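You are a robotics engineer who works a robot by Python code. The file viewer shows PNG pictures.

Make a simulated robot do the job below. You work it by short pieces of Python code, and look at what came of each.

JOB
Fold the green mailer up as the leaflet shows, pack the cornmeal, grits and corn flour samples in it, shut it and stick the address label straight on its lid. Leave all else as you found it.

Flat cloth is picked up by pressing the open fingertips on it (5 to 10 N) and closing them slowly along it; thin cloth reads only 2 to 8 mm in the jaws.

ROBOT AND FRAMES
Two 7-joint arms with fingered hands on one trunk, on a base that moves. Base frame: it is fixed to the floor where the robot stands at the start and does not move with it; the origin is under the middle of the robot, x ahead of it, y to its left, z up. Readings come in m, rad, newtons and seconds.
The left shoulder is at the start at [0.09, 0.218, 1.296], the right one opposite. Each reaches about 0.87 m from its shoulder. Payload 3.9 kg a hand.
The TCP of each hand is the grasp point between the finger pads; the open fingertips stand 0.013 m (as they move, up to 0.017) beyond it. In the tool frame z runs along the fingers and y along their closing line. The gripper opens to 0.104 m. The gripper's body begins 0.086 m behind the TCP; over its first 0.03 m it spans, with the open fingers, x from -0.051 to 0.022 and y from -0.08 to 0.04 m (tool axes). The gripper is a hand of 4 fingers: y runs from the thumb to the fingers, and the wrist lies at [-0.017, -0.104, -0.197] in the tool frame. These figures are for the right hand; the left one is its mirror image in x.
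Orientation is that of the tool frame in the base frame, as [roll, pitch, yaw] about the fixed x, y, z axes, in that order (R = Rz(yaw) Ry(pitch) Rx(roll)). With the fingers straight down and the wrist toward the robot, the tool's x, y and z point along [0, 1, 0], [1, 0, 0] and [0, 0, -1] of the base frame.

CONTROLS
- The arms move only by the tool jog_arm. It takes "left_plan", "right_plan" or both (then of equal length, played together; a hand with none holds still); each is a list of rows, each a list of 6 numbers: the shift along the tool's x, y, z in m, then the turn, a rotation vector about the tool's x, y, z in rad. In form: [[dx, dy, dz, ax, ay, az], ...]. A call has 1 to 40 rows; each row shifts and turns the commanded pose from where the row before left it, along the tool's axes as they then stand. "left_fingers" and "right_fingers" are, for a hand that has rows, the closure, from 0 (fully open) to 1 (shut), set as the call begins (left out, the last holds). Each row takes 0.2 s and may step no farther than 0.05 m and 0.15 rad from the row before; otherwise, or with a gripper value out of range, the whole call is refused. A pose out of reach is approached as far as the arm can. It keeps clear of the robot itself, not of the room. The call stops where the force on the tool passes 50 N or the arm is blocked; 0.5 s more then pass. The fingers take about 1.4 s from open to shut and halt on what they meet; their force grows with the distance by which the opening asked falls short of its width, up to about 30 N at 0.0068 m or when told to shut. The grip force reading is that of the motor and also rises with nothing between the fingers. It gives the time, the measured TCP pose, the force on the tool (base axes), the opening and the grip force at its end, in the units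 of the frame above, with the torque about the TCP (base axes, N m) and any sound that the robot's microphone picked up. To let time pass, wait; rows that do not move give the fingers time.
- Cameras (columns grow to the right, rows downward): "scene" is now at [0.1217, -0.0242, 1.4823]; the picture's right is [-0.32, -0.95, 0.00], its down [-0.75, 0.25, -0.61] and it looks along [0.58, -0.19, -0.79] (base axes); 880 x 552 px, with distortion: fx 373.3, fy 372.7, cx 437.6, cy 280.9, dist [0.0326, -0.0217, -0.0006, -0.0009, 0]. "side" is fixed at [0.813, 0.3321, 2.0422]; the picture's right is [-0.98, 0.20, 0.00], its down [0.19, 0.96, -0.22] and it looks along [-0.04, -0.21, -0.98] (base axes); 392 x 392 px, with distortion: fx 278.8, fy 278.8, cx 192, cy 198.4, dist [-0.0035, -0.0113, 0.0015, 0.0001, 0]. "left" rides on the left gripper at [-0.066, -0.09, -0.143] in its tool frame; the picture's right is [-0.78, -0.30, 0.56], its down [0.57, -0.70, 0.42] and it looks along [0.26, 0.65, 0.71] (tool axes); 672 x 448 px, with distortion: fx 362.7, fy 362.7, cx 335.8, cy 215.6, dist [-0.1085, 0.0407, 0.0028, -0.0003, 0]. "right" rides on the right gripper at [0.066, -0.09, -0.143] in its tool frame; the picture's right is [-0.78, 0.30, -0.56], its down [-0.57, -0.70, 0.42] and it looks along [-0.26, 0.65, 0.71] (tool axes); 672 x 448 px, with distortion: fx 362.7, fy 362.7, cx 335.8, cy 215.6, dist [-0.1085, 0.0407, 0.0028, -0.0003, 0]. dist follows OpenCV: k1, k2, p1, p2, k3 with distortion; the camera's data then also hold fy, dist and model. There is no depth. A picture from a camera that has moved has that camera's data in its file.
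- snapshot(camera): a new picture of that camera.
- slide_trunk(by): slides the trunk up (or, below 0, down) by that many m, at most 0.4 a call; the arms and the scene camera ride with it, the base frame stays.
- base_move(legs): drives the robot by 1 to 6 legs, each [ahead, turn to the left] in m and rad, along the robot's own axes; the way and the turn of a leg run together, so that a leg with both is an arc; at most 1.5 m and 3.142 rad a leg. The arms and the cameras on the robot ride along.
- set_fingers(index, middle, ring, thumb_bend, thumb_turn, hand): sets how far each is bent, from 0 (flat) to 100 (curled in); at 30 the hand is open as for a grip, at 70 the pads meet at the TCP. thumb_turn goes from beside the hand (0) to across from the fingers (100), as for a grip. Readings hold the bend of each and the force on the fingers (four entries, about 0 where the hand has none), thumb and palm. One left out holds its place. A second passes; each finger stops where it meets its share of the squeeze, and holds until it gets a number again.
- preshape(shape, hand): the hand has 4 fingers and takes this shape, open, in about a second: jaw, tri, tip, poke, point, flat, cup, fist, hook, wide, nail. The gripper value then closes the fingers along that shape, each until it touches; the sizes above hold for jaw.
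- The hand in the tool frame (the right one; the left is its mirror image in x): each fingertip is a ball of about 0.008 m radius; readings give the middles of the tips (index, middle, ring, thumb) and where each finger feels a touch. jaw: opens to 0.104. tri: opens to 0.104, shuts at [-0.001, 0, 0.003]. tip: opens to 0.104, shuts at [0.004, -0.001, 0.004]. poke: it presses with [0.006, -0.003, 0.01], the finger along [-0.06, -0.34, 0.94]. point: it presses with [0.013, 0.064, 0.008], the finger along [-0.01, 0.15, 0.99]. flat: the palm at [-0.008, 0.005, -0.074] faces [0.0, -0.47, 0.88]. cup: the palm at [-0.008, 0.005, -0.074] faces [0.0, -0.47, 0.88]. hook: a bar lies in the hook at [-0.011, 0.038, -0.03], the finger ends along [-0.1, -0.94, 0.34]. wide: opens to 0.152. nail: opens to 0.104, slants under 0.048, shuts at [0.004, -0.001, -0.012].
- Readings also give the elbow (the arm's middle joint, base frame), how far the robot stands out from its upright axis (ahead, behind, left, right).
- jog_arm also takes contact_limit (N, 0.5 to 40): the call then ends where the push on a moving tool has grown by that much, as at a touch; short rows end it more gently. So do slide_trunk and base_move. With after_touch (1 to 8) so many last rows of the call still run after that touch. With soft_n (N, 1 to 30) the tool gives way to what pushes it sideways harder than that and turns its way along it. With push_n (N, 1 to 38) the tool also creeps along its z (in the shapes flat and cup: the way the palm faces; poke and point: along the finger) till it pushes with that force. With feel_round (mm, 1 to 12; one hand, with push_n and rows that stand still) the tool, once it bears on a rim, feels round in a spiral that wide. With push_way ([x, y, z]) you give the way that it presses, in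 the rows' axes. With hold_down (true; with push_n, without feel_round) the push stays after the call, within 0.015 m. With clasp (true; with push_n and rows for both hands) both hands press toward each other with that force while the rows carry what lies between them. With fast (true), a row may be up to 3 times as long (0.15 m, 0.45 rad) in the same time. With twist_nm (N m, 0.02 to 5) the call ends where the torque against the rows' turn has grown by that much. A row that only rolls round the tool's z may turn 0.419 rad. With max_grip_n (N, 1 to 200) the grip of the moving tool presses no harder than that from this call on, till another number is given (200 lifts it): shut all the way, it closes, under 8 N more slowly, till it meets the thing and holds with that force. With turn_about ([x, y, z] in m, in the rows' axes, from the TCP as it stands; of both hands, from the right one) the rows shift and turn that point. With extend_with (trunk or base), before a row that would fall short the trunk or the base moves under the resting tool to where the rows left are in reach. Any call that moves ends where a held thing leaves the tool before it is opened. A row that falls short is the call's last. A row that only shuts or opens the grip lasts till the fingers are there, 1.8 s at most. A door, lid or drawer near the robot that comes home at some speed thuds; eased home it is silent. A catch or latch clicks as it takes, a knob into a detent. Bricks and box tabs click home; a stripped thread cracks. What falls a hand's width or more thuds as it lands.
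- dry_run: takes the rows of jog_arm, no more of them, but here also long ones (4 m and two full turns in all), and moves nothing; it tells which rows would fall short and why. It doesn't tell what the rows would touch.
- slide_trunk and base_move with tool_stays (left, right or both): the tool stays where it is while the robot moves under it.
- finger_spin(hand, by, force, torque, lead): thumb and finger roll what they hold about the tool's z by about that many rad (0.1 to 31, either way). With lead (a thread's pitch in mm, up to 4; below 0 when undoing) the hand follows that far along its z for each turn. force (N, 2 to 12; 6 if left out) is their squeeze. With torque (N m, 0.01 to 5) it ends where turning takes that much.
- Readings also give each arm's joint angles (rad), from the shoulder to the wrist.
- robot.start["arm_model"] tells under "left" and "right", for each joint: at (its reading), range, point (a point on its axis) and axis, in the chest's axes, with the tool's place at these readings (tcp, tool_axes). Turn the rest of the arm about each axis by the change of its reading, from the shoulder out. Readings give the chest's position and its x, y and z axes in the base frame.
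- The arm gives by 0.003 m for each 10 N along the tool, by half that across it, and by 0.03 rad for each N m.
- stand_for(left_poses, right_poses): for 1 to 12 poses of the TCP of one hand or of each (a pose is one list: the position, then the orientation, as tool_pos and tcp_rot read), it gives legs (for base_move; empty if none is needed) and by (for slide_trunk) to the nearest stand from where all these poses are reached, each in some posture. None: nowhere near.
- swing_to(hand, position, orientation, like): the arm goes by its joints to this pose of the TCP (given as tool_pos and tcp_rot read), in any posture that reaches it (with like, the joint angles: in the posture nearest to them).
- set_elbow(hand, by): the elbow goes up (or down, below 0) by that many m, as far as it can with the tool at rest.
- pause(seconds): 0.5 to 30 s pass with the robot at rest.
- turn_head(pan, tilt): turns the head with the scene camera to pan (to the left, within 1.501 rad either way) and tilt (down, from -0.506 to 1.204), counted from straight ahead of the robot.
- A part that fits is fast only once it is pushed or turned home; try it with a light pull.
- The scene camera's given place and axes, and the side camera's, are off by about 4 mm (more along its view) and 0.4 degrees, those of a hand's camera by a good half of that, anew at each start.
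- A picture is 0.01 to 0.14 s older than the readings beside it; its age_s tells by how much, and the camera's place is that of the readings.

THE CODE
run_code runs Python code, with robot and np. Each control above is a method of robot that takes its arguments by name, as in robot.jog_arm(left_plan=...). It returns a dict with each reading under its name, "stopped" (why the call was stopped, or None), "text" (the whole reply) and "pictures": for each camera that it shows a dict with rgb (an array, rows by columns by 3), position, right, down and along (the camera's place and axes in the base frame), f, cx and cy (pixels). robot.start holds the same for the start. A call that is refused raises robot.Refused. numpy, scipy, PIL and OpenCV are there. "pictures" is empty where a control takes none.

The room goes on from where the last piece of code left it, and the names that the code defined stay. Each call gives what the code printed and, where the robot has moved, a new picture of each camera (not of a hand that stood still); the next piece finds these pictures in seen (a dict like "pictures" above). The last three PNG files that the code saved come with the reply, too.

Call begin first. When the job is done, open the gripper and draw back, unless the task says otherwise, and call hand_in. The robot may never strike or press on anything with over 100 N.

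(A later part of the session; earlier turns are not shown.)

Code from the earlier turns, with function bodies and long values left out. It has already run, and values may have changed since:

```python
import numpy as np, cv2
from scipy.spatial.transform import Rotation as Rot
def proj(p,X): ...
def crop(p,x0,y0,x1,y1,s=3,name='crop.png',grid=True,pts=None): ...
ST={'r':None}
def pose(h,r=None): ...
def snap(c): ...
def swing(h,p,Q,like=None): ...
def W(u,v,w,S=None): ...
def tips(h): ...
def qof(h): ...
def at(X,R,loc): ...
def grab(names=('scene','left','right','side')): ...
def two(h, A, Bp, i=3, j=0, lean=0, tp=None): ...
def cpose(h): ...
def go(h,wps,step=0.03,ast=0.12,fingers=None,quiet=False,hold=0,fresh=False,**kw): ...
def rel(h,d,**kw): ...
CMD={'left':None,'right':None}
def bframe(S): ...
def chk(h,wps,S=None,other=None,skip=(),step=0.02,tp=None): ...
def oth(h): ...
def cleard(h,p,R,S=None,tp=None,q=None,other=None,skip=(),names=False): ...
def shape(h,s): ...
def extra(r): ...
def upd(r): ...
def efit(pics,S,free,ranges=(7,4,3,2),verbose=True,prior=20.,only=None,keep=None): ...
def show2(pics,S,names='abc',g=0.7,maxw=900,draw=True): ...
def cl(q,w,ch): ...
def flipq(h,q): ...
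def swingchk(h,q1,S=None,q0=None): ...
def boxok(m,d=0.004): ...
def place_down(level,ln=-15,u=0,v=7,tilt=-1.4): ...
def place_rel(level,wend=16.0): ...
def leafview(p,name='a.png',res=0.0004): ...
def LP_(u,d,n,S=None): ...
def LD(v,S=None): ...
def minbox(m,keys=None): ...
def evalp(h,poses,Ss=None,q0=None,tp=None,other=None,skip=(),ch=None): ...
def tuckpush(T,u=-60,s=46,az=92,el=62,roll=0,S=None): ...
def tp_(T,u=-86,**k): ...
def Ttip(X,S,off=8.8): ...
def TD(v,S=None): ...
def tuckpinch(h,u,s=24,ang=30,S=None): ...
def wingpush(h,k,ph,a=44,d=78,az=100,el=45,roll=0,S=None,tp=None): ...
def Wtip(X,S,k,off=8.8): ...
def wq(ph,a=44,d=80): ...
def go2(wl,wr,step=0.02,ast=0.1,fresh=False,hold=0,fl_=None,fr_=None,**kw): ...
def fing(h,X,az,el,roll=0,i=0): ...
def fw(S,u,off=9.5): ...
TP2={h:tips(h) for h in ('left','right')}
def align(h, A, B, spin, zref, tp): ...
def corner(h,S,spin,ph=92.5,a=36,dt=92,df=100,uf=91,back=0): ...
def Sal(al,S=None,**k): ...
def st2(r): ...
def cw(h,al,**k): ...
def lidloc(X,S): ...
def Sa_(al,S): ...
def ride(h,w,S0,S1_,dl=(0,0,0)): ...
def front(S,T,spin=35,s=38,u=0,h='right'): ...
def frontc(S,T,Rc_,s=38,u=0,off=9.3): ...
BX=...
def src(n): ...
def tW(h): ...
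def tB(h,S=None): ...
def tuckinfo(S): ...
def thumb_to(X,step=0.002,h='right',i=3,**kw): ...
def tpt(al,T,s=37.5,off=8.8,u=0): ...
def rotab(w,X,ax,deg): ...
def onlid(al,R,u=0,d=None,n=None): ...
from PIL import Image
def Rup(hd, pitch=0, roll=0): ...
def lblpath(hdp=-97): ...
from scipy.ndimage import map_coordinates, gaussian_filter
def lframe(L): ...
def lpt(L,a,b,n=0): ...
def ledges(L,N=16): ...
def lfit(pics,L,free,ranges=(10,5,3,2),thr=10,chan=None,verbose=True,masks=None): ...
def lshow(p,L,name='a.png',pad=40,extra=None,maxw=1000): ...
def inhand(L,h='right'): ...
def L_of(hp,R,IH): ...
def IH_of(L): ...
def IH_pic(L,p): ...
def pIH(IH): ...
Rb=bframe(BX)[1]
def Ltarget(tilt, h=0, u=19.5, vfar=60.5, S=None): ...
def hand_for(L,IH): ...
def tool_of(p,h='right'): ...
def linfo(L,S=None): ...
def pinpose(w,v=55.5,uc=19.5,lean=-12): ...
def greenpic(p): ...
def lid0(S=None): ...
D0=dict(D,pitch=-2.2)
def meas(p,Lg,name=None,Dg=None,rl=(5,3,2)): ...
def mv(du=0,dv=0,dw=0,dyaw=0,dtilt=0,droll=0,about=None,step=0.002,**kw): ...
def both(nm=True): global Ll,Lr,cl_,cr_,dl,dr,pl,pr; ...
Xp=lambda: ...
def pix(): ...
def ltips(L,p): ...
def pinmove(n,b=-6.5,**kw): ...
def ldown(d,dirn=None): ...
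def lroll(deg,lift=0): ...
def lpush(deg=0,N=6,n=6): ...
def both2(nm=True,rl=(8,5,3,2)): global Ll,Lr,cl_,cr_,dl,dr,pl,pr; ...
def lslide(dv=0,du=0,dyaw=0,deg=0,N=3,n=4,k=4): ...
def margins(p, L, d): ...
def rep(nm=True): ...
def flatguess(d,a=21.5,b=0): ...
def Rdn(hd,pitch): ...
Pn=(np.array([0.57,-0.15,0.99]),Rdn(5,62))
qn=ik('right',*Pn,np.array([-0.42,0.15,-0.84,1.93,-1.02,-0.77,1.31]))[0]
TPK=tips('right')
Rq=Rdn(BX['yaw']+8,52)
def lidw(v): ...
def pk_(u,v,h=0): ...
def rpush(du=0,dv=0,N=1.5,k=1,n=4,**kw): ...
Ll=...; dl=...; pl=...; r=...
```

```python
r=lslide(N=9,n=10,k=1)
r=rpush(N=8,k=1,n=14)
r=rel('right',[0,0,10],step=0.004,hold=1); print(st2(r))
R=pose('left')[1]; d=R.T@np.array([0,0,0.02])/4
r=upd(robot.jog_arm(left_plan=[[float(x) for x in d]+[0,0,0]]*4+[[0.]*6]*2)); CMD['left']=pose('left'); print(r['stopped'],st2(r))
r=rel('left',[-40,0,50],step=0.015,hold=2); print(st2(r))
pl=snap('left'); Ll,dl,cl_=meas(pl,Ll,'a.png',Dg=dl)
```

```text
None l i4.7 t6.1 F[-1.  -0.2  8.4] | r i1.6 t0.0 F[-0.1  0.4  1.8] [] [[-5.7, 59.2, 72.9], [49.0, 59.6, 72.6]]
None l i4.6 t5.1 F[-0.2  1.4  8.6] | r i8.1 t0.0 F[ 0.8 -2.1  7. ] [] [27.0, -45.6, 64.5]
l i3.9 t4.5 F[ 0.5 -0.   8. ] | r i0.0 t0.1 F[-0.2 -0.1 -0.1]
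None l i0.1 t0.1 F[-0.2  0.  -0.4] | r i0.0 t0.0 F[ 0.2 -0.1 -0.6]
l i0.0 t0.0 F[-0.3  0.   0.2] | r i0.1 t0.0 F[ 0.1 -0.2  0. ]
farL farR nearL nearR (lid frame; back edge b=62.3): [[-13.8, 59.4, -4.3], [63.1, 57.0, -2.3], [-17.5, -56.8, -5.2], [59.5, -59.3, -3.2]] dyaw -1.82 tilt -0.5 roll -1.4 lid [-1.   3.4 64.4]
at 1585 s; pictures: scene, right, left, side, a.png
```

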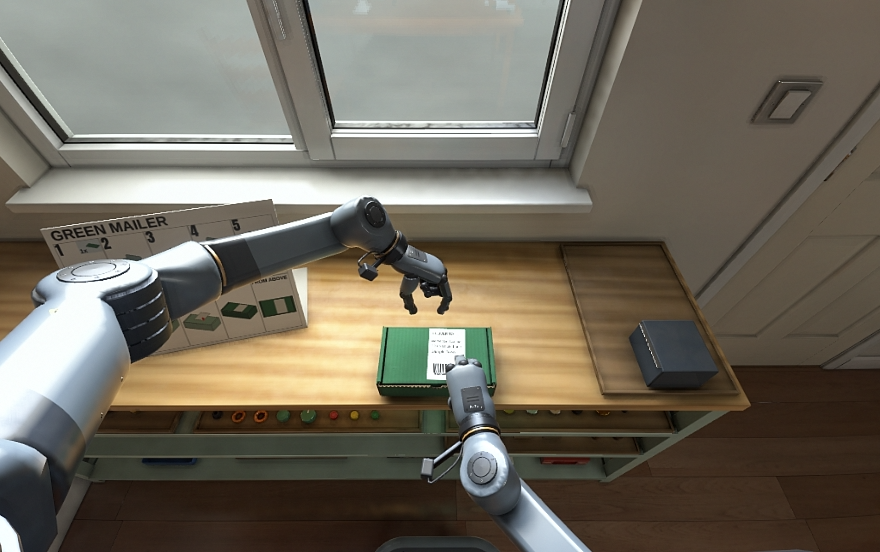

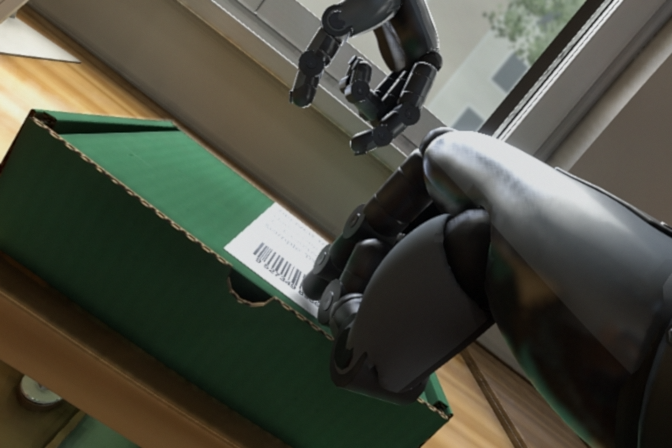

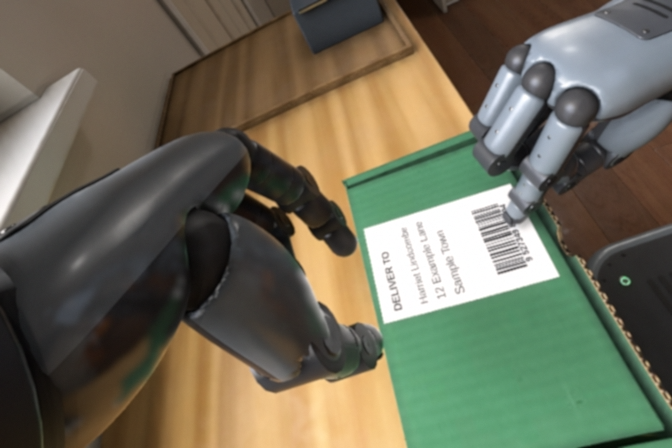

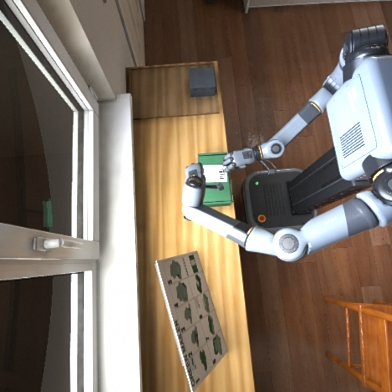

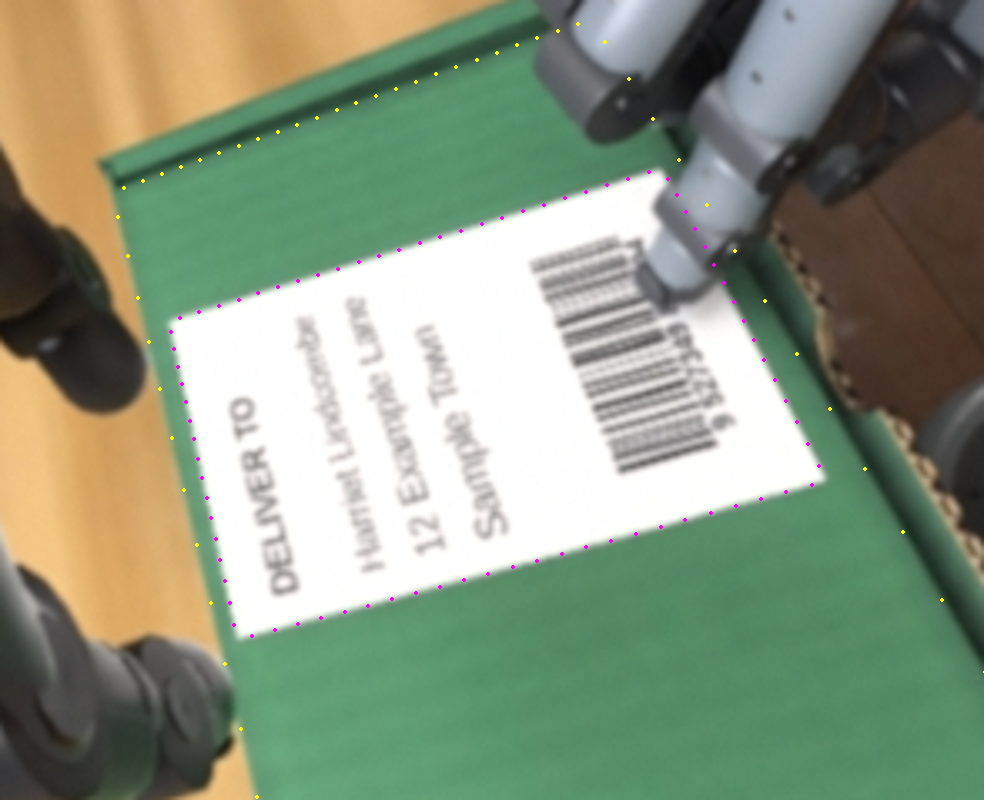

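```python
p,R=cpose('left'); wl=(p+Rb@np.array([-0.09,-0.04,0.07]),R)
m=chk('left',[wl],BX,oth('left'))
if m['ok']: r=go('left',[wl],step=0.02,hold=1,quiet=True)
Rq=Rdn(BX['yaw']+8,56)
grid=[(u,v) for i,v in enumerate((46,17,-13,-42)) for u in ((-5,20,45) if i%2 else (45,20,-5))]
m=chk('right',[pk_(u,v,h) for u,v in grid[:3] for h in (10,1)],BX,oth('right')); print({k:(round(v[0]*1e3),str(v[1])) for k,v in m.items() if k!='ok' and v[0]<0.04})
if m['ok']:
  for u,v in grid:
    r=go('right',[pk_(u,v,8)],step=0.012,quiet=True)
    r=go('right',[pk_(u,v,-1.5)],step=0.004,hold=1,quiet=True)
    print((u,v),end=' '); r=rpush(N=7,k=1,n=9)
    if r['stopped']: break
    r=rel('right',[0,0,11],step=0.004)
r=rel('right',[60,-40,70],step=0.015,hold=2)
G=grab(); show2(G,BX,draw=False)
```

```text
chk left  | every row is in reach
chk right lid/idxT:-0 | every row is in reach
{'F': (15, 'th2'), 'B': (11, 'idxT'), 'lid': (0, 'idxT'), 'WR': (38, 'ring2'), 'T': (21, 'th2')}
(45, 46) None l i0.0 t0.1 F[-0.2 -0.1  0.1] | r i6.4 t0.0 F[0.7 0.7 7.4] [] [44.7, 49.0, 68.4]
(20, 46) None l i0.0 t0.0 F[-0.1 -0.  -0. ] | r i7.0 t0.0 F[ 0.7 -0.2  6.5] [] [20.4, 44.3, 67.1]
(-5, 46) None l i0.0 t0.0 F[-0.  0. -0.] | r i7.6 t0.0 F[0.4 0.  6.6] [] [-5.2, 44.7, 68.5]
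(-5, 17) None l i0.1 t0.0 F[-0.1  0.1  0. ] | r i8.4 t0.0 F[0.7 0.5 6.9] [] [-4.0, 19.5, 68.3]
(20, 17) None l i0.0 t0.0 F[ 0.  -0.1 -0.1] | r i7.2 t0.0 F[ 1.1 -0.3  7.2] [] [18.9, 15.6, 66.9]
(45, 17) None l i0.1 t0.0 F[0.  0.  0.1] | r i7.5 t0.0 F[ 1.1 -0.5  6.7] [] [43.0, 14.3, 67.0]
(45, -13) None l i0.1 t0.1 F[0.1 0.2 0. ] | r i6.5 t0.0 F[ 0.2 -0.4  6.8] [] [45.4, -13.6, 66.9]
(20, -13) None l i0.0 t0.1 F[ 0.   0.1 -0.1] | r i6.8 t0.0 F[ 0.4 -0.5  6.7] [] [20.3, -12.3, 66.0]
(-5, -13) None l i0.1 t0.0 F[-0.2  0.  -0.1] | r i8.5 t0.1 F[ 0.4 -0.2  7.2] [] [-5.8, -12.3, 65.9]
(-5, -42) None l i0.0 t0.0 F[-0. -0. -0.] | r i7.3 t0.0 F[ 1.3 -2.4  7.1] [] [-6.5, -44.2, 64.1]
(20, -42) None l i0.1 t0.1 F[-0.1 -0.1 -0.2] | r i6.6 t0.0 F[ 1.2 -1.1  6.9] [] [20.8, -42.0, 65.1]
(45, -42) None l i0.1 t0.0 F[0.  0.1 0. ] | r i6.0 t0.1 F[ 0.8 -1.2  6.6] [] [46.6, -43.3, 64.3]
at 1658 s; pictures: scene, right, left, side, a.png, b.png, c.png
```

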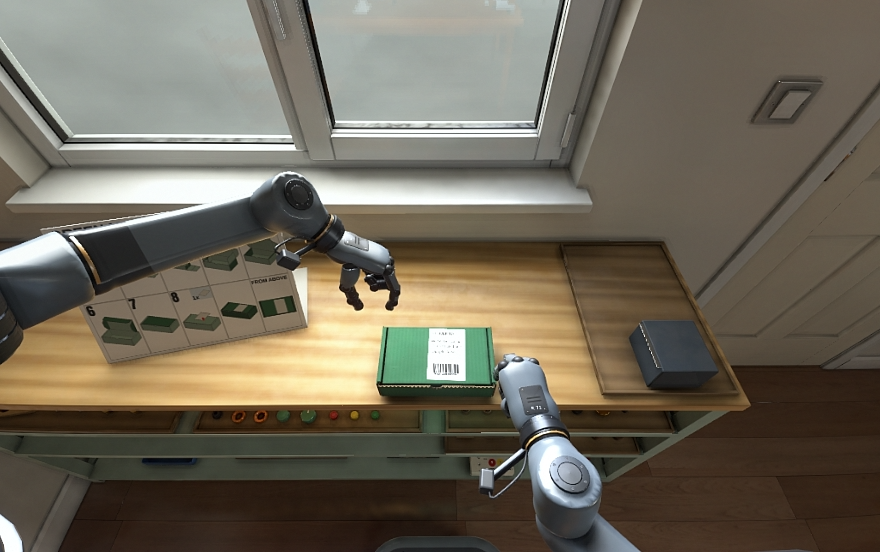

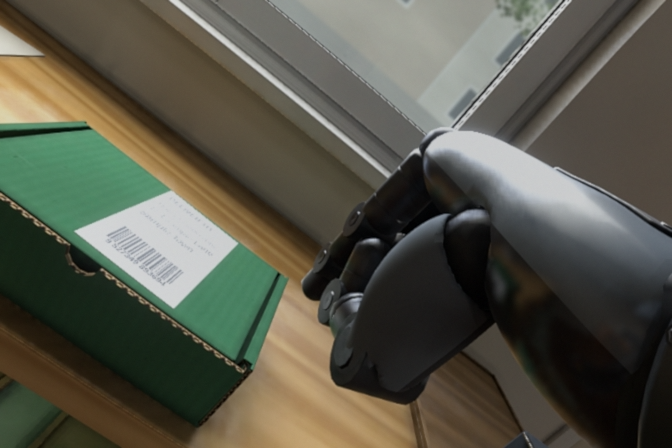

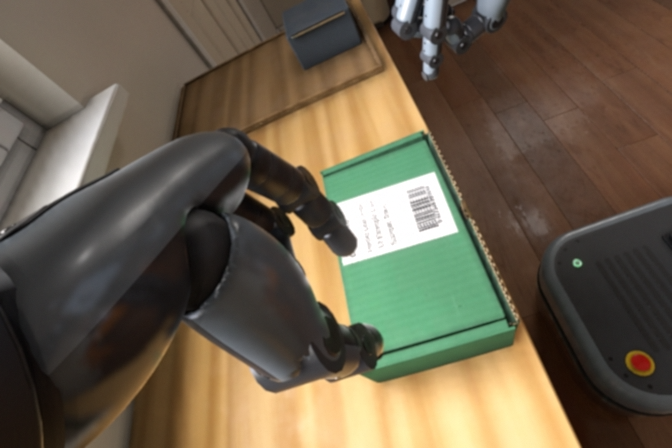

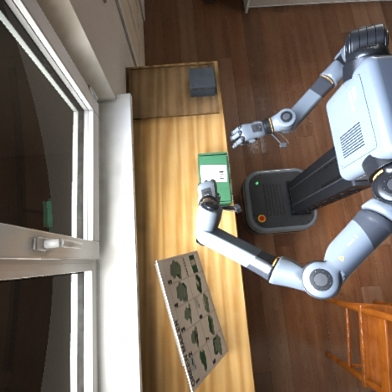

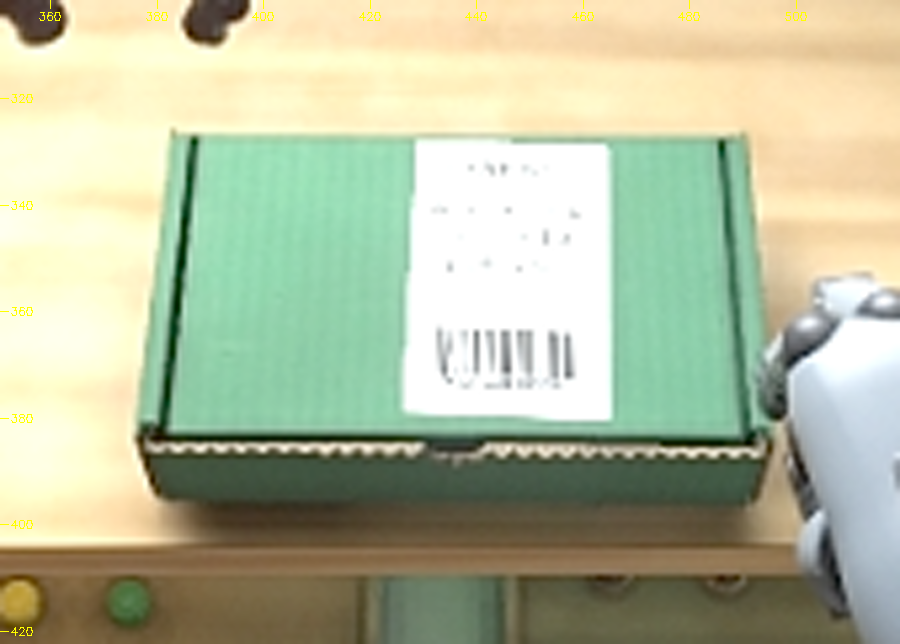

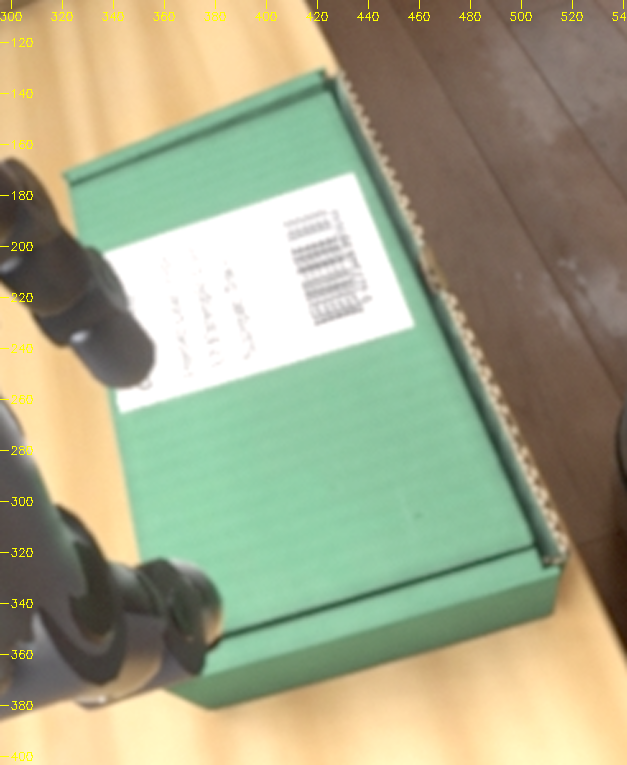

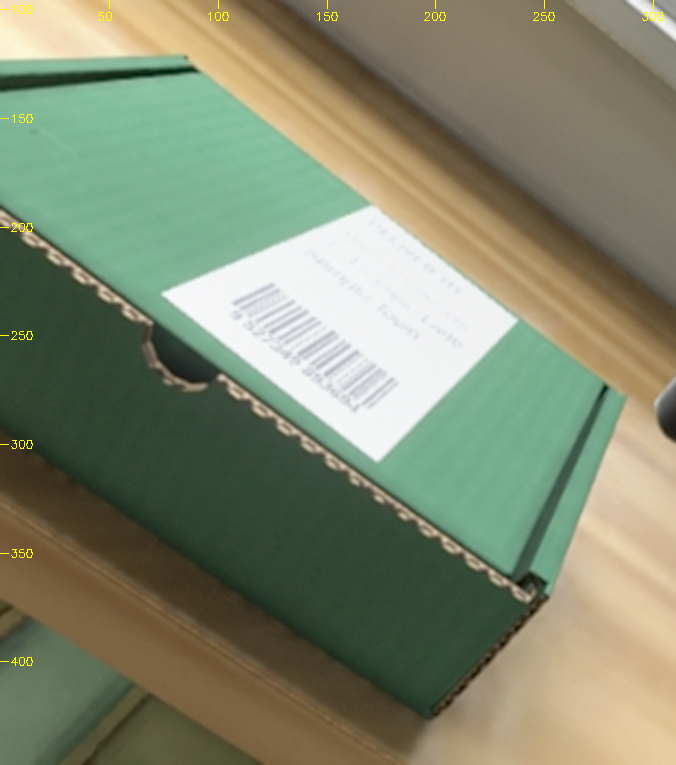

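```python
S=efit(G,dict(BX),['x','y','yaw'],ranges=(5,3,2,2)); BX.update(x=S['x'],y=S['y'],yaw=S['yaw']); Rb=bframe(BX)[1]
best=None
for lean in (-15,15):
    ws=two('left',W(-128,-28,44,BX),W(-128,28,44,BX),lean=lean,tp=TP2['left']); z=Rb.T@ws[1][:,2]; print(lean,z.round(2))
    if z[0]>0: best=ws
ws=best; up=(ws[0]+Rb@np.array([-0.025,0,0.08]),ws[1]); nr=(ws[0]+Rb@np.array([-0.008,0,0.0]),ws[1])
m=chk('left',[up,nr,ws],BX,oth('left')); print({k:(round(v[0]*1e3),str(v[1])) for k,v in m.items() if k!='ok' and v[0]<0.05})
if boxok(m,0.0):
    r=go('left',[up],step=0.02,ast=0.1,quiet=True); r=go('left',[nr],step=0.012,quiet=True,contact_limit=3); r=go('left',[ws],step=0.003,hold=3,quiet=True); print(st2(r),tB('left')[[3,0]].tolist(),qof('left').round(2))
    print({k:(round(x[0]*1e3,1),str(x[1])) for u,v in [(-10,-45),(-10,45)] for k,x in cleard('right',*pk_(u,v),BX,other=oth('right'),names=True).items() if k=='other'})
```

```text
x=0.6435(0.1) y=0.0065(0.1) yaw=-7.5(0.1) | n [194, 127, 64, 89] med 0.49
-15 [ 0.26  0.05 -0.96]
15 [-0.26  0.05 -0.96]
chk left FL/thT:7 L/thT:3 Ls/th2:4 | every row is in reach
{'base': (36, 'thT'), 'F': (31, 'th2'), 'B': (26, 'idx2'), 'FL': (7, 'thT'), 'BL': (9, 'idxT'), 'L': (3, 'thT'), 'Ls': (4, 'th2'), 'Li': (9, 'thT'), 'lid': (15, 'th3'), 'WL': (13, 'thT'), 'T': (31, 'th2'), 'table': (37, 'thT')}
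l i0.0 t0.0 F[-0.  -0.   0.1] | r i0.1 t0.1 F[ 0.  -0.4  0.1] [[-128.7, -28.3, 44.2], [-128.8, 26.4, 46.5]] [ 1.07  0.99 -2.08  1.82 -0.19 -0.76  2.56]
{'other': (np.float64(45.6), 'cam')}
at 1667 s; pictures: scene, left, side
```

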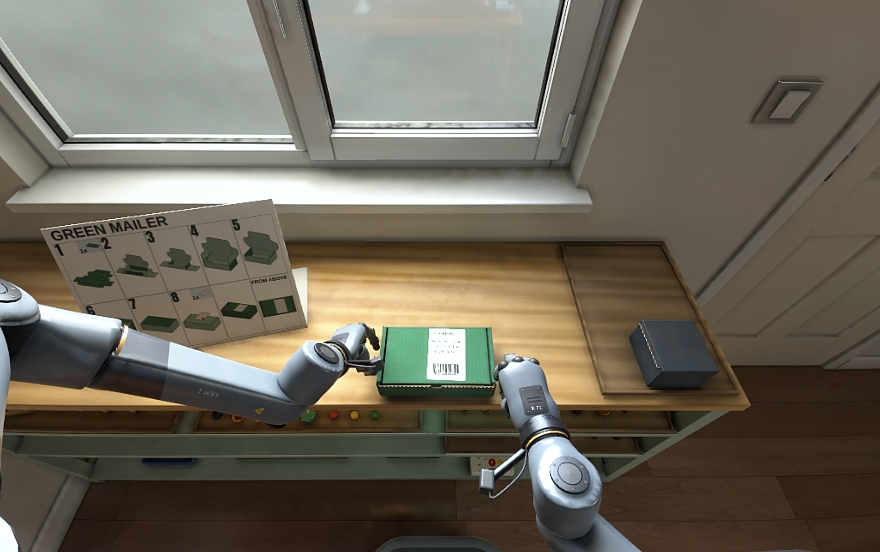

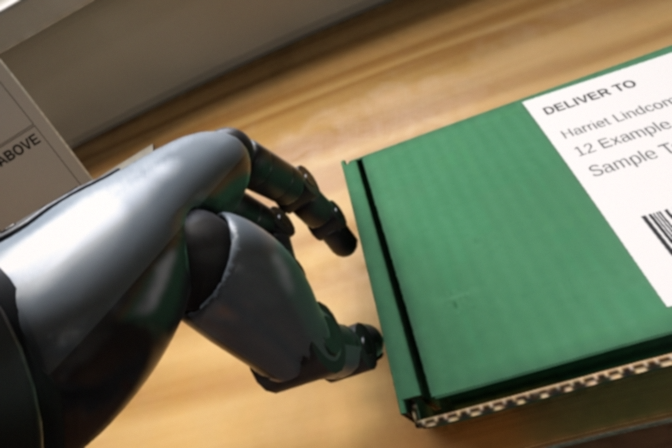

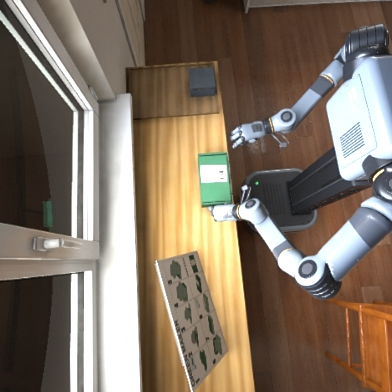

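```python
def gapL(p):
    # label's left edge and the lid's left gap line, in box u (mm), from the left camera
    out=[]
    for v in (-30,0,30):
        us=np.arange(-112,0,0.1); P=np.array([W(u,v,lidw(v),BX) for u in us]); uv=proj(p,P); a=p['rgb'].astype(float)
        I=map_coordinates(a.min(2),[uv[:,1],uv[:,0]],order=1); Gc=map_coordinates(a[...,1],[uv[:,1],uv[:,0]],order=1)
        gi=np.gradient(gaussian_filter(I,5)); gg=np.gradient(gaussian_filter(Gc,5))
        ul=us[us>-40][np.argmax(gi[us>-40])]; ue=us[us<-95][np.argmax(gg[us<-95])]; out.append((round(ue,1),round(ul-ue,1)))
    return np.array(out).tolist()
r=rel('left',[3,0,0],step=0.001,hold=2); print(st2(r))
p0=snap('left'); print(gapL(p0))
r=go('right',[pk_(45,0,30)],step=0.02,quiet=True); r=go('right',[pk_(45,0,6)],step=0.008,quiet=True); r=go('right',[pk_(45,0,-1.5)],step=0.004,hold=1,quiet=True)
r=rpush(N=8,k=1,n=7); r=rpush(du=-14,N=8,k=7,n=2)
p1=snap('left'); print(gapL(p1))
```

```text
l i0.0 t0.0 F[-0.2 -0.2  0.4] | r i0.0 t0.0 F[-0.1 -0.4  0.3]
[[-103.4, 88.0], [-103.5, 89.1], [-103.6, 90.1]]
None l i0.1 t0.1 F[-0.2 -0.1 -0.2] | r i7.0 t0.0 F[ 1.3 -1.   7.7] [] [45.0, -0.2, 65.4]
None l i0.0 t0.2 F[-0.4  0.1  0.2] | r i8.9 t0.0 F[ 3.9 -0.2  8.6] [] [33.3, 0.9, 65.8]
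[[-103.5, 87.2], [-103.7, 88.3], [-103.8, 89.4]]
at 1675 s; pictures: scene, right, left, side
```

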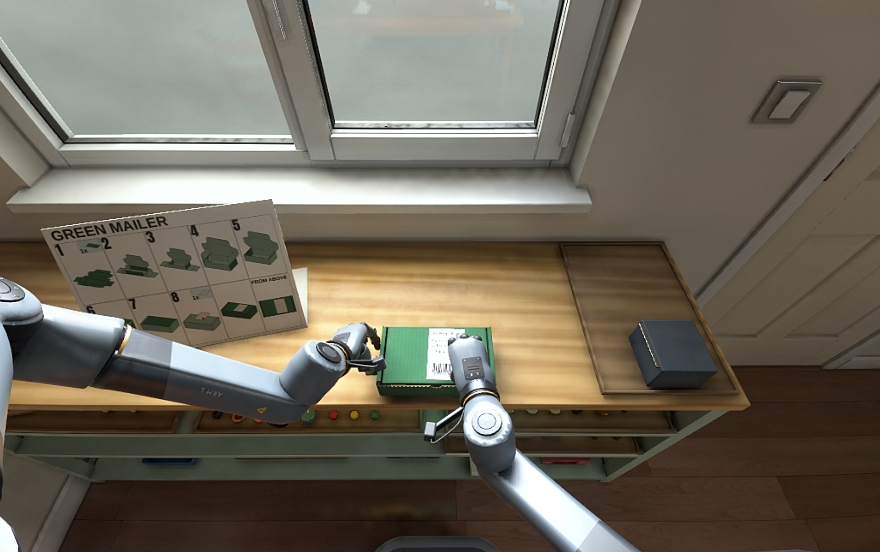

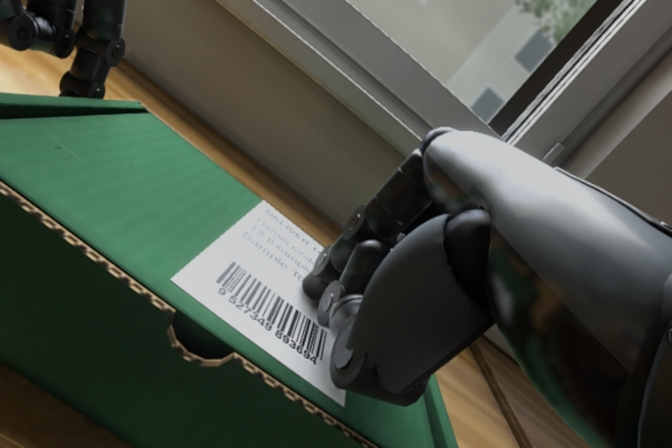

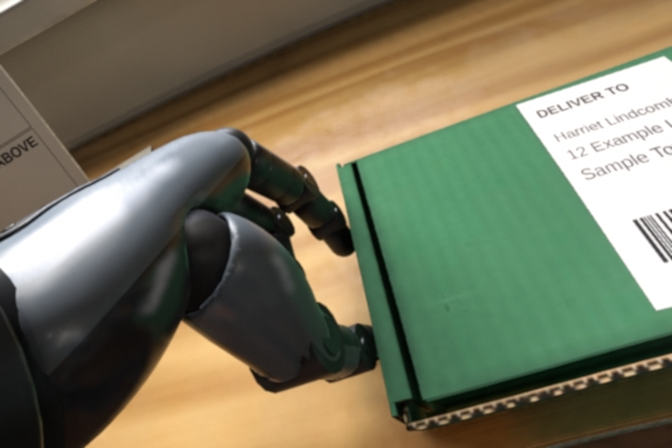

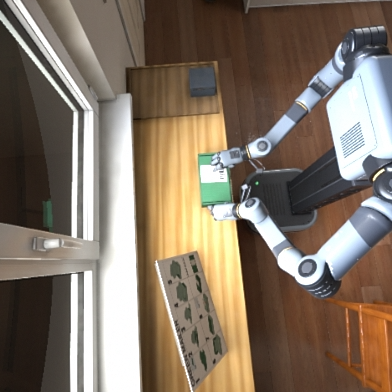

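```python
r=rel('right',[0,0,10],step=0.003,hold=3); print(st2(r))
p2=snap('left')
fix=lambda p: dict(p0,rgb=p['rgb'])
for p in (p0,p1,p2): print(np.round(p['position'],4),gapL(fix(p)))
```

```text
l i0.0 t0.1 F[-0.1 -0.2 -0.1] | r i0.0 t0.0 F[ 0.1  0.1 -0. ]
[0.5687 0.1067 1.0069] [[-103.4, 88.0], [-103.5, 89.1], [-103.6, 90.1]]
[0.5678 0.1063 1.0062] [[-103.9, 87.5], [-104.0, 88.6], [-104.1, 89.6]]
[0.5676 0.1082 1.0073] [[-103.3, 87.8], [-103.4, 88.8], [-103.4, 89.8]]
at 1677 s; pictures: scene, right, side
```

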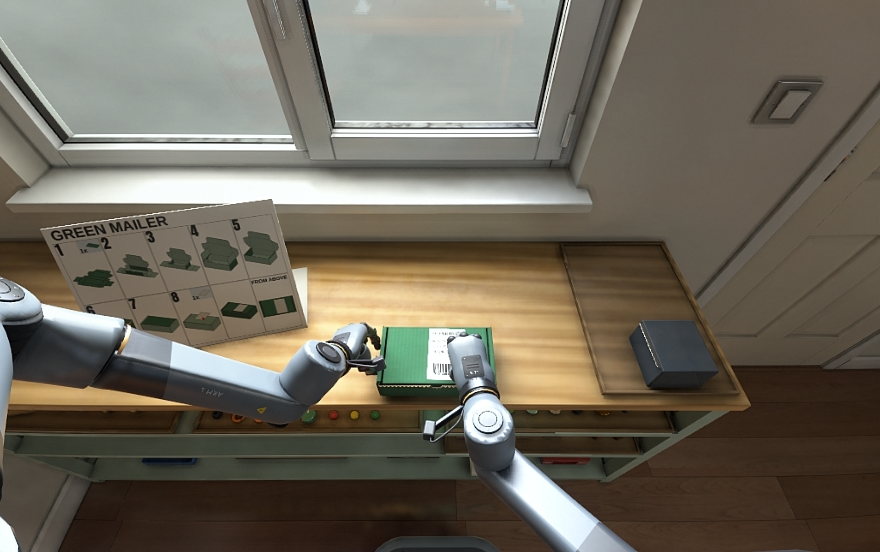

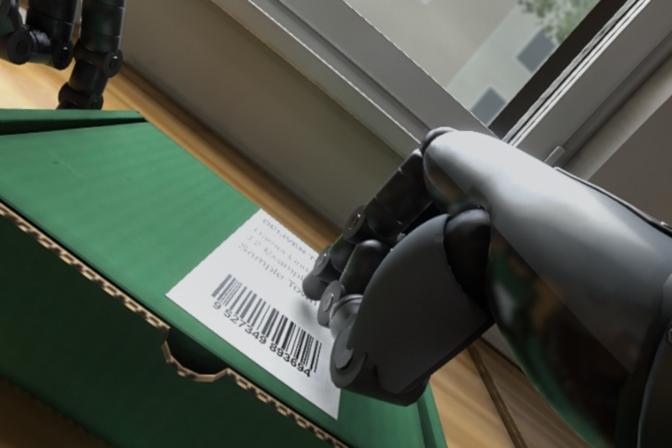

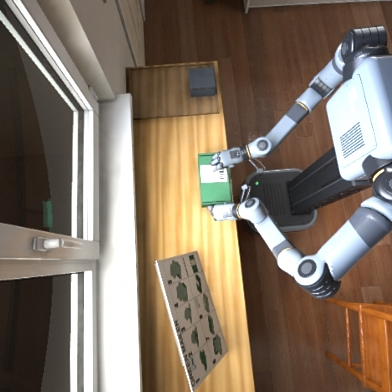

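```python
for v in (47,29,11,-8,-27,-45):
    r=go('right',[pk_(50,v,8)],step=0.015,quiet=True); r=go('right',[pk_(50,v,-2)],step=0.004,hold=1,quiet=True)
    R=pose('right')[1]; way=[float(x) for x in R.T@np.array([0,0,-1.])]; d=R.T@Rb@np.array([-61,0,0])*1e-3/14
    r=upd(robot.jog_arm(right_plan=[[0.]*6]*5+[[float(x) for x in d]+[0.,0.,0.]]*14+[[0.]*6]*2,push_n=9,push_way=way)); CMD['right']=pose('right')
    print(v,r['stopped'],st2(r),extra(r),tB('right')[0].tolist())
    bad=r['stopped']
    r=rel('right',[2,0,12],step=0.004,hold=1)
    g=gapL(fix(snap('left'))); print('   ',g)
    if bad or abs(g[1][1]-89.1)>2: break
r=rel('right',[90,-30,70],step=0.015,hold=2)
print(gapL(fix(snap('left'))))
```

```text
47 None l i0.0 t0.2 F[-0.1  0.1  0.1] | r i8.7 t0.0 F[ 3.8 -1.1  8.3] [] [-12.3, 48.3, 68.4]
    [[-103.5, 101.5], [-103.6, 88.7], [-103.6, 89.6]]
29 None l i0.0 t0.5 F[ 0.   0.  -0.1] | r i8.6 t0.1 F[ 4.6 -0.6  9.1] [] [-10.8, 25.6, 68.1]
    [[-103.4, 87.8], [-103.4, 88.7], [-103.5, 89.8]]
11 None l i0.0 t0.4 F[-0.5  0.1 -0.4] | r i8.2 t0.0 F[ 3.9 -0.3  8.7] [] [-12.0, 10.7, 66.3]
    [[-103.5, 87.8], [-103.6, 88.8], [-103.6, 89.7]]
-8 None l i0.2 t0.6 F[-1.1 -0.1 -0.2] | r i8.8 t0.1 F[ 4.5 -1.   8.7] [] [-10.3, -7.2, 65.1]
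    [[-103.8, 87.7], [-103.9, 88.7], [-103.9, 89.6]]
-27 None l i0.1 t0.6 F[-0.6  0.1  0. ] | r i8.2 t0.0 F[ 4.1 -0.4  8.1] [] [-11.1, -26.6, 63.8]
    [[-103.9, 87.7], [-104.0, 88.7], [-104.0, 89.6]]
-45 None l i0.2 t0.7 F[-0.9  0.1 -0.2] | r i8.8 t0.1 F[ 5.  -0.7  9.1] [] [-11.5, -44.2, 64.1]
    [[-103.9, 87.7], [-104.0, 88.7], [-104.0, 89.6]]
[[-104.0, 87.8], [-104.2, 89.0], [-104.2, 89.9]]
at 1729 s; pictures: scene, right, side
```

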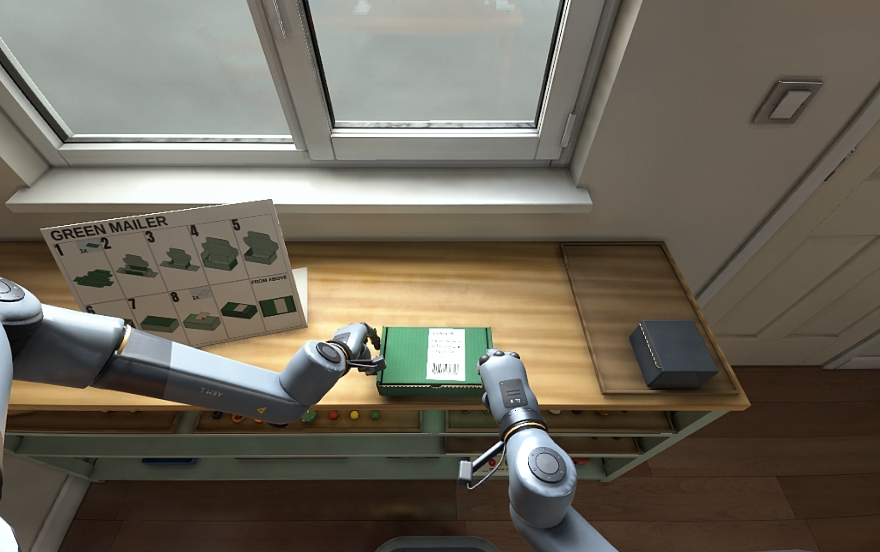

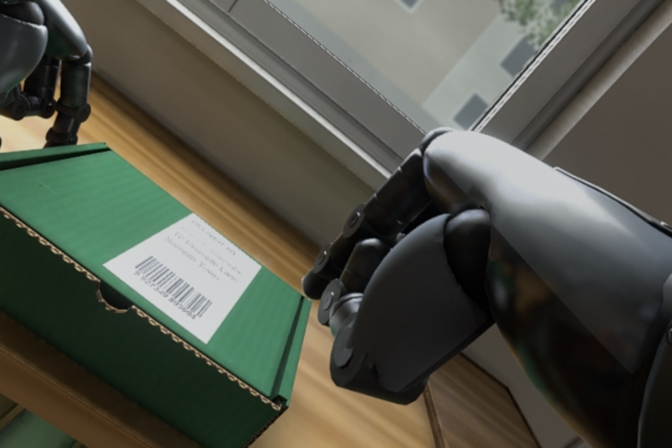

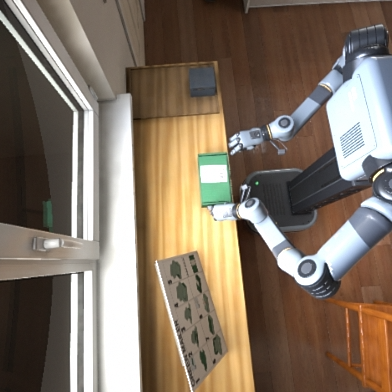

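```python
r=rel('left',[-12,0,3],step=0.004); r=rel('left',[-15,0,90],step=0.015)
r=rel('right',[70,-30,60],step=0.02)
wv=pinpose(135,v=75,uc=45,lean=-10); wv=(wv[0]+Rb@np.array([0.02,0.0,0.0]),wv[1])
mid=(0.5*(cpose('left')[0]+wv[0])+[0,0,0.05],Rot.from_rotvec(0.5*Rot.from_matrix(wv[1]@cpose('left')[1].T).as_rotvec()).as_matrix()@cpose('left')[1])
m=chk('left',[mid,wv],BX,oth('left'))
if boxok(m,0.01): r=go('left',[mid,wv],step=0.02,ast=0.08,hold=3,quiet=True)
G=grab()
Dn=lfit([greenpic(G[1])],dict(D0,x=BX['x']+0.0025,y=BX['y']),['x','y','z','yaw'],ranges=(6,4,3,2),thr=6)
Lf=lfit([G[1]],flatguess(Dn,20,0),['x','y','yaw','w','l'],ranges=(8,5,3,2))
o,Rl=lframe(Dn); c=(lpt(Lf,np.array([-1,1,-1,1])*Lf['w']/2,np.array([1,1,-1,-1])*Lf['l']/2)-o)@Rl*1e3
print(c.round(1).tolist(),'margins',(Dn['l']/2-abs(c[:,1])).round(1),'dyaw %.2f'%(Lf['yaw']-Dn['yaw']))
lshow(G[1],Lf,'a.png',pad=70,extra=ledges(Dn)[0])
S=efit(G,dict(BX),['x','y','yaw','F','L','R'],ranges=(4,3,2))
Image.fromarray(G[2]['rgb']).resize((1008,672),Image.LANCZOS).save('b.png')
```

```text
chk left  | every row is in reach
{'x': np.float64(0.6454), 'y': np.float64(0.0073), 'z': np.float64(0.867), 'yaw': np.float64(-7.4), 'pitch': -2.2, 'roll': 0, 'w': np.float64(209.4), 'l': np.float64(124.5)} n [38] med 0.14
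{'x': np.float64(0.6433), 'y': np.float64(-0.0136), 'z': np.float64(0.8673), 'yaw': np.float64(-9.3), 'pitch': -2.2, 'roll': 0, 'w': np.float64(75.9), 'l': np.float64(113.5)} n [55] med 0.08
[[-15.0, 58.6, 0.2], [60.8, 56.0, 0.3], [-18.8, -54.8, 0.2], [57.0, -57.4, 0.3]] margins [3.7 6.2 7.4 4.9] dyaw -1.91
x=0.6412(0.2) y=0.0042(0.2) yaw=-7.3(0.1) F=88.0(0.2) L=87.1(0.4) R=92.0(0.2) | n [203, 66, 108, 61] med 0.42
at 1739 s; pictures: scene, right, left, side, a.png, b.png
```

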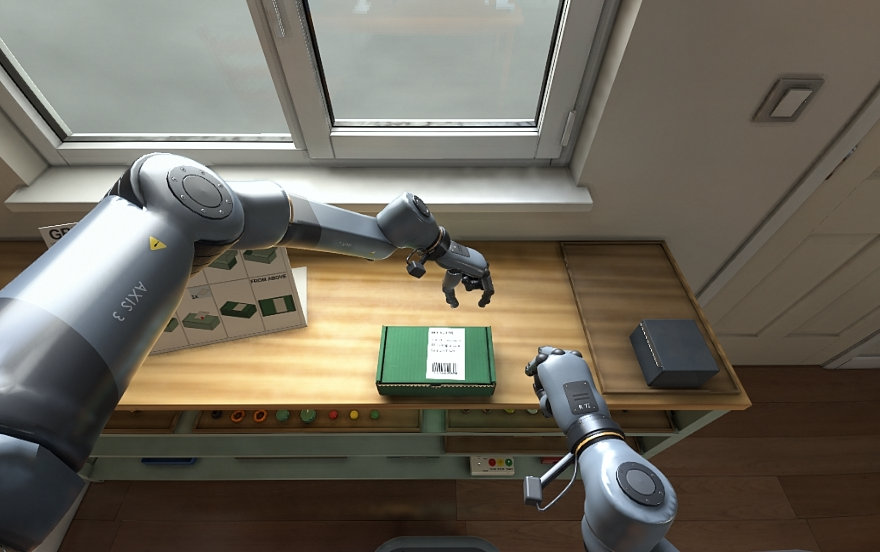

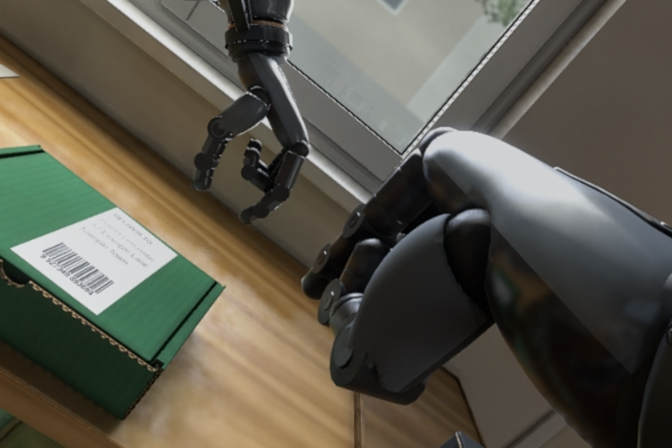

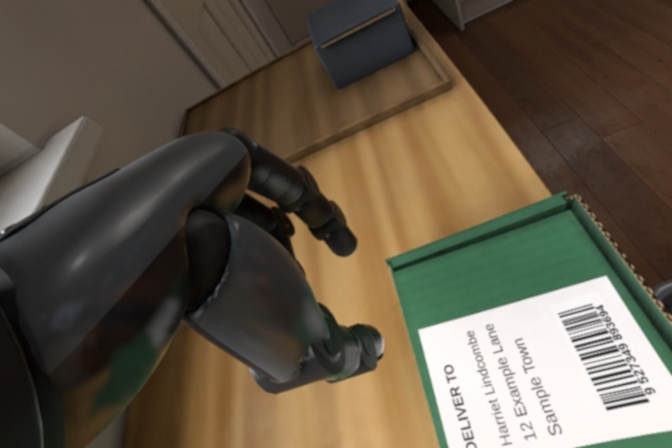

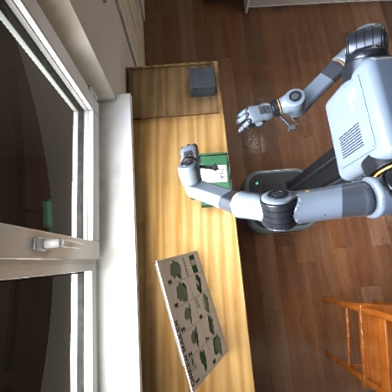

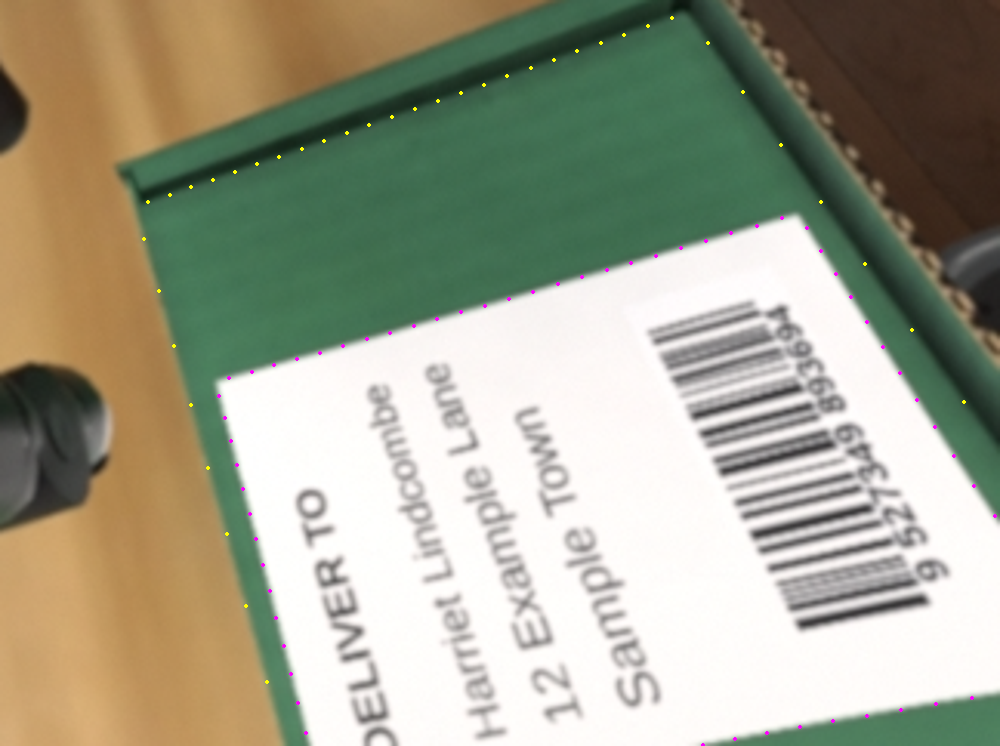

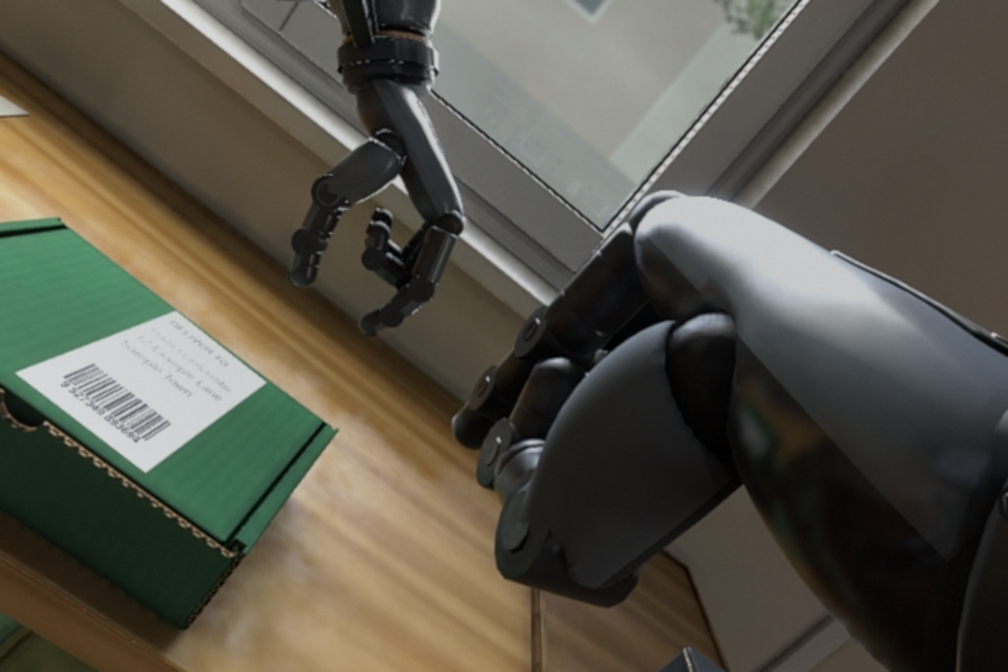

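```python
p,R=cpose('left')
wl=[(p+Rb@np.array([-0.05,-0.05,0.07]),R),(np.array([0.53,0.18,1.07]),Rdn(-30,65))]
m=chk('left',wl,BX,oth('left')); print({k:(round(v[0]*1e3),str(v[1])) for k,v in m.items() if k!='ok' and v[0]<0.08})
if boxok(m,0.02): r=go('left',wl,step=0.025,ast=0.1,hold=1,quiet=True); print(r['stopped'])
wr=[(np.array([0.51,-0.22,1.05]),Rdn(10,55))]
m=chk('right',wr,BX,oth('right'))
if boxok(m,0.02): r=go('right',wr,step=0.025,ast=0.1,hold=1,quiet=True); print(r['stopped'])
for h in ('left','right'):
    shape(h,'jaw'); r=go(h,[cpose(h)],fingers=0.0,hold=6,quiet=True,max_grip_n=200); print(h,r[h+'_finger_gap'],np.round(pose(h)[0],3))
r=upd(robot.pause(seconds=10)); print(extra(r))
G=grab()
s0=robot.start['pictures']['side']['rgb']; s1=G[3]['rgb']
Image.fromarray(np.hstack([s0[:,90:290],s1[:,90:290]])).resize((1200,1176),Image.LANCZOS).save('a.png')
crop(G[0],340,290,540,430,s=5,name='b.png',grid=False)
Image.fromarray(robot.start['pictures']['scene']['rgb']).save('c.png')
```

```text
chk left  | left hand would fall short: row 2 (row 2: joint 3, 4 at its end (1 is at the shoulder); short by 0.029 m and 0.14 rad; another posture of the arm reaches the last pose; with extend_with the robot looks for a place from which the rows are in reach)
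{'B': (75, 'thT'), 'lid': (75, 'thT')}
chk right  | every row is in reach
None
left 0.0965 [ 0.712 -0.066  0.941]
right 0.1014 [ 0.514 -0.218  1.045]
[]
at 1757 s; pictures: scene, right, left, side, a.png, b.png, c.png
```

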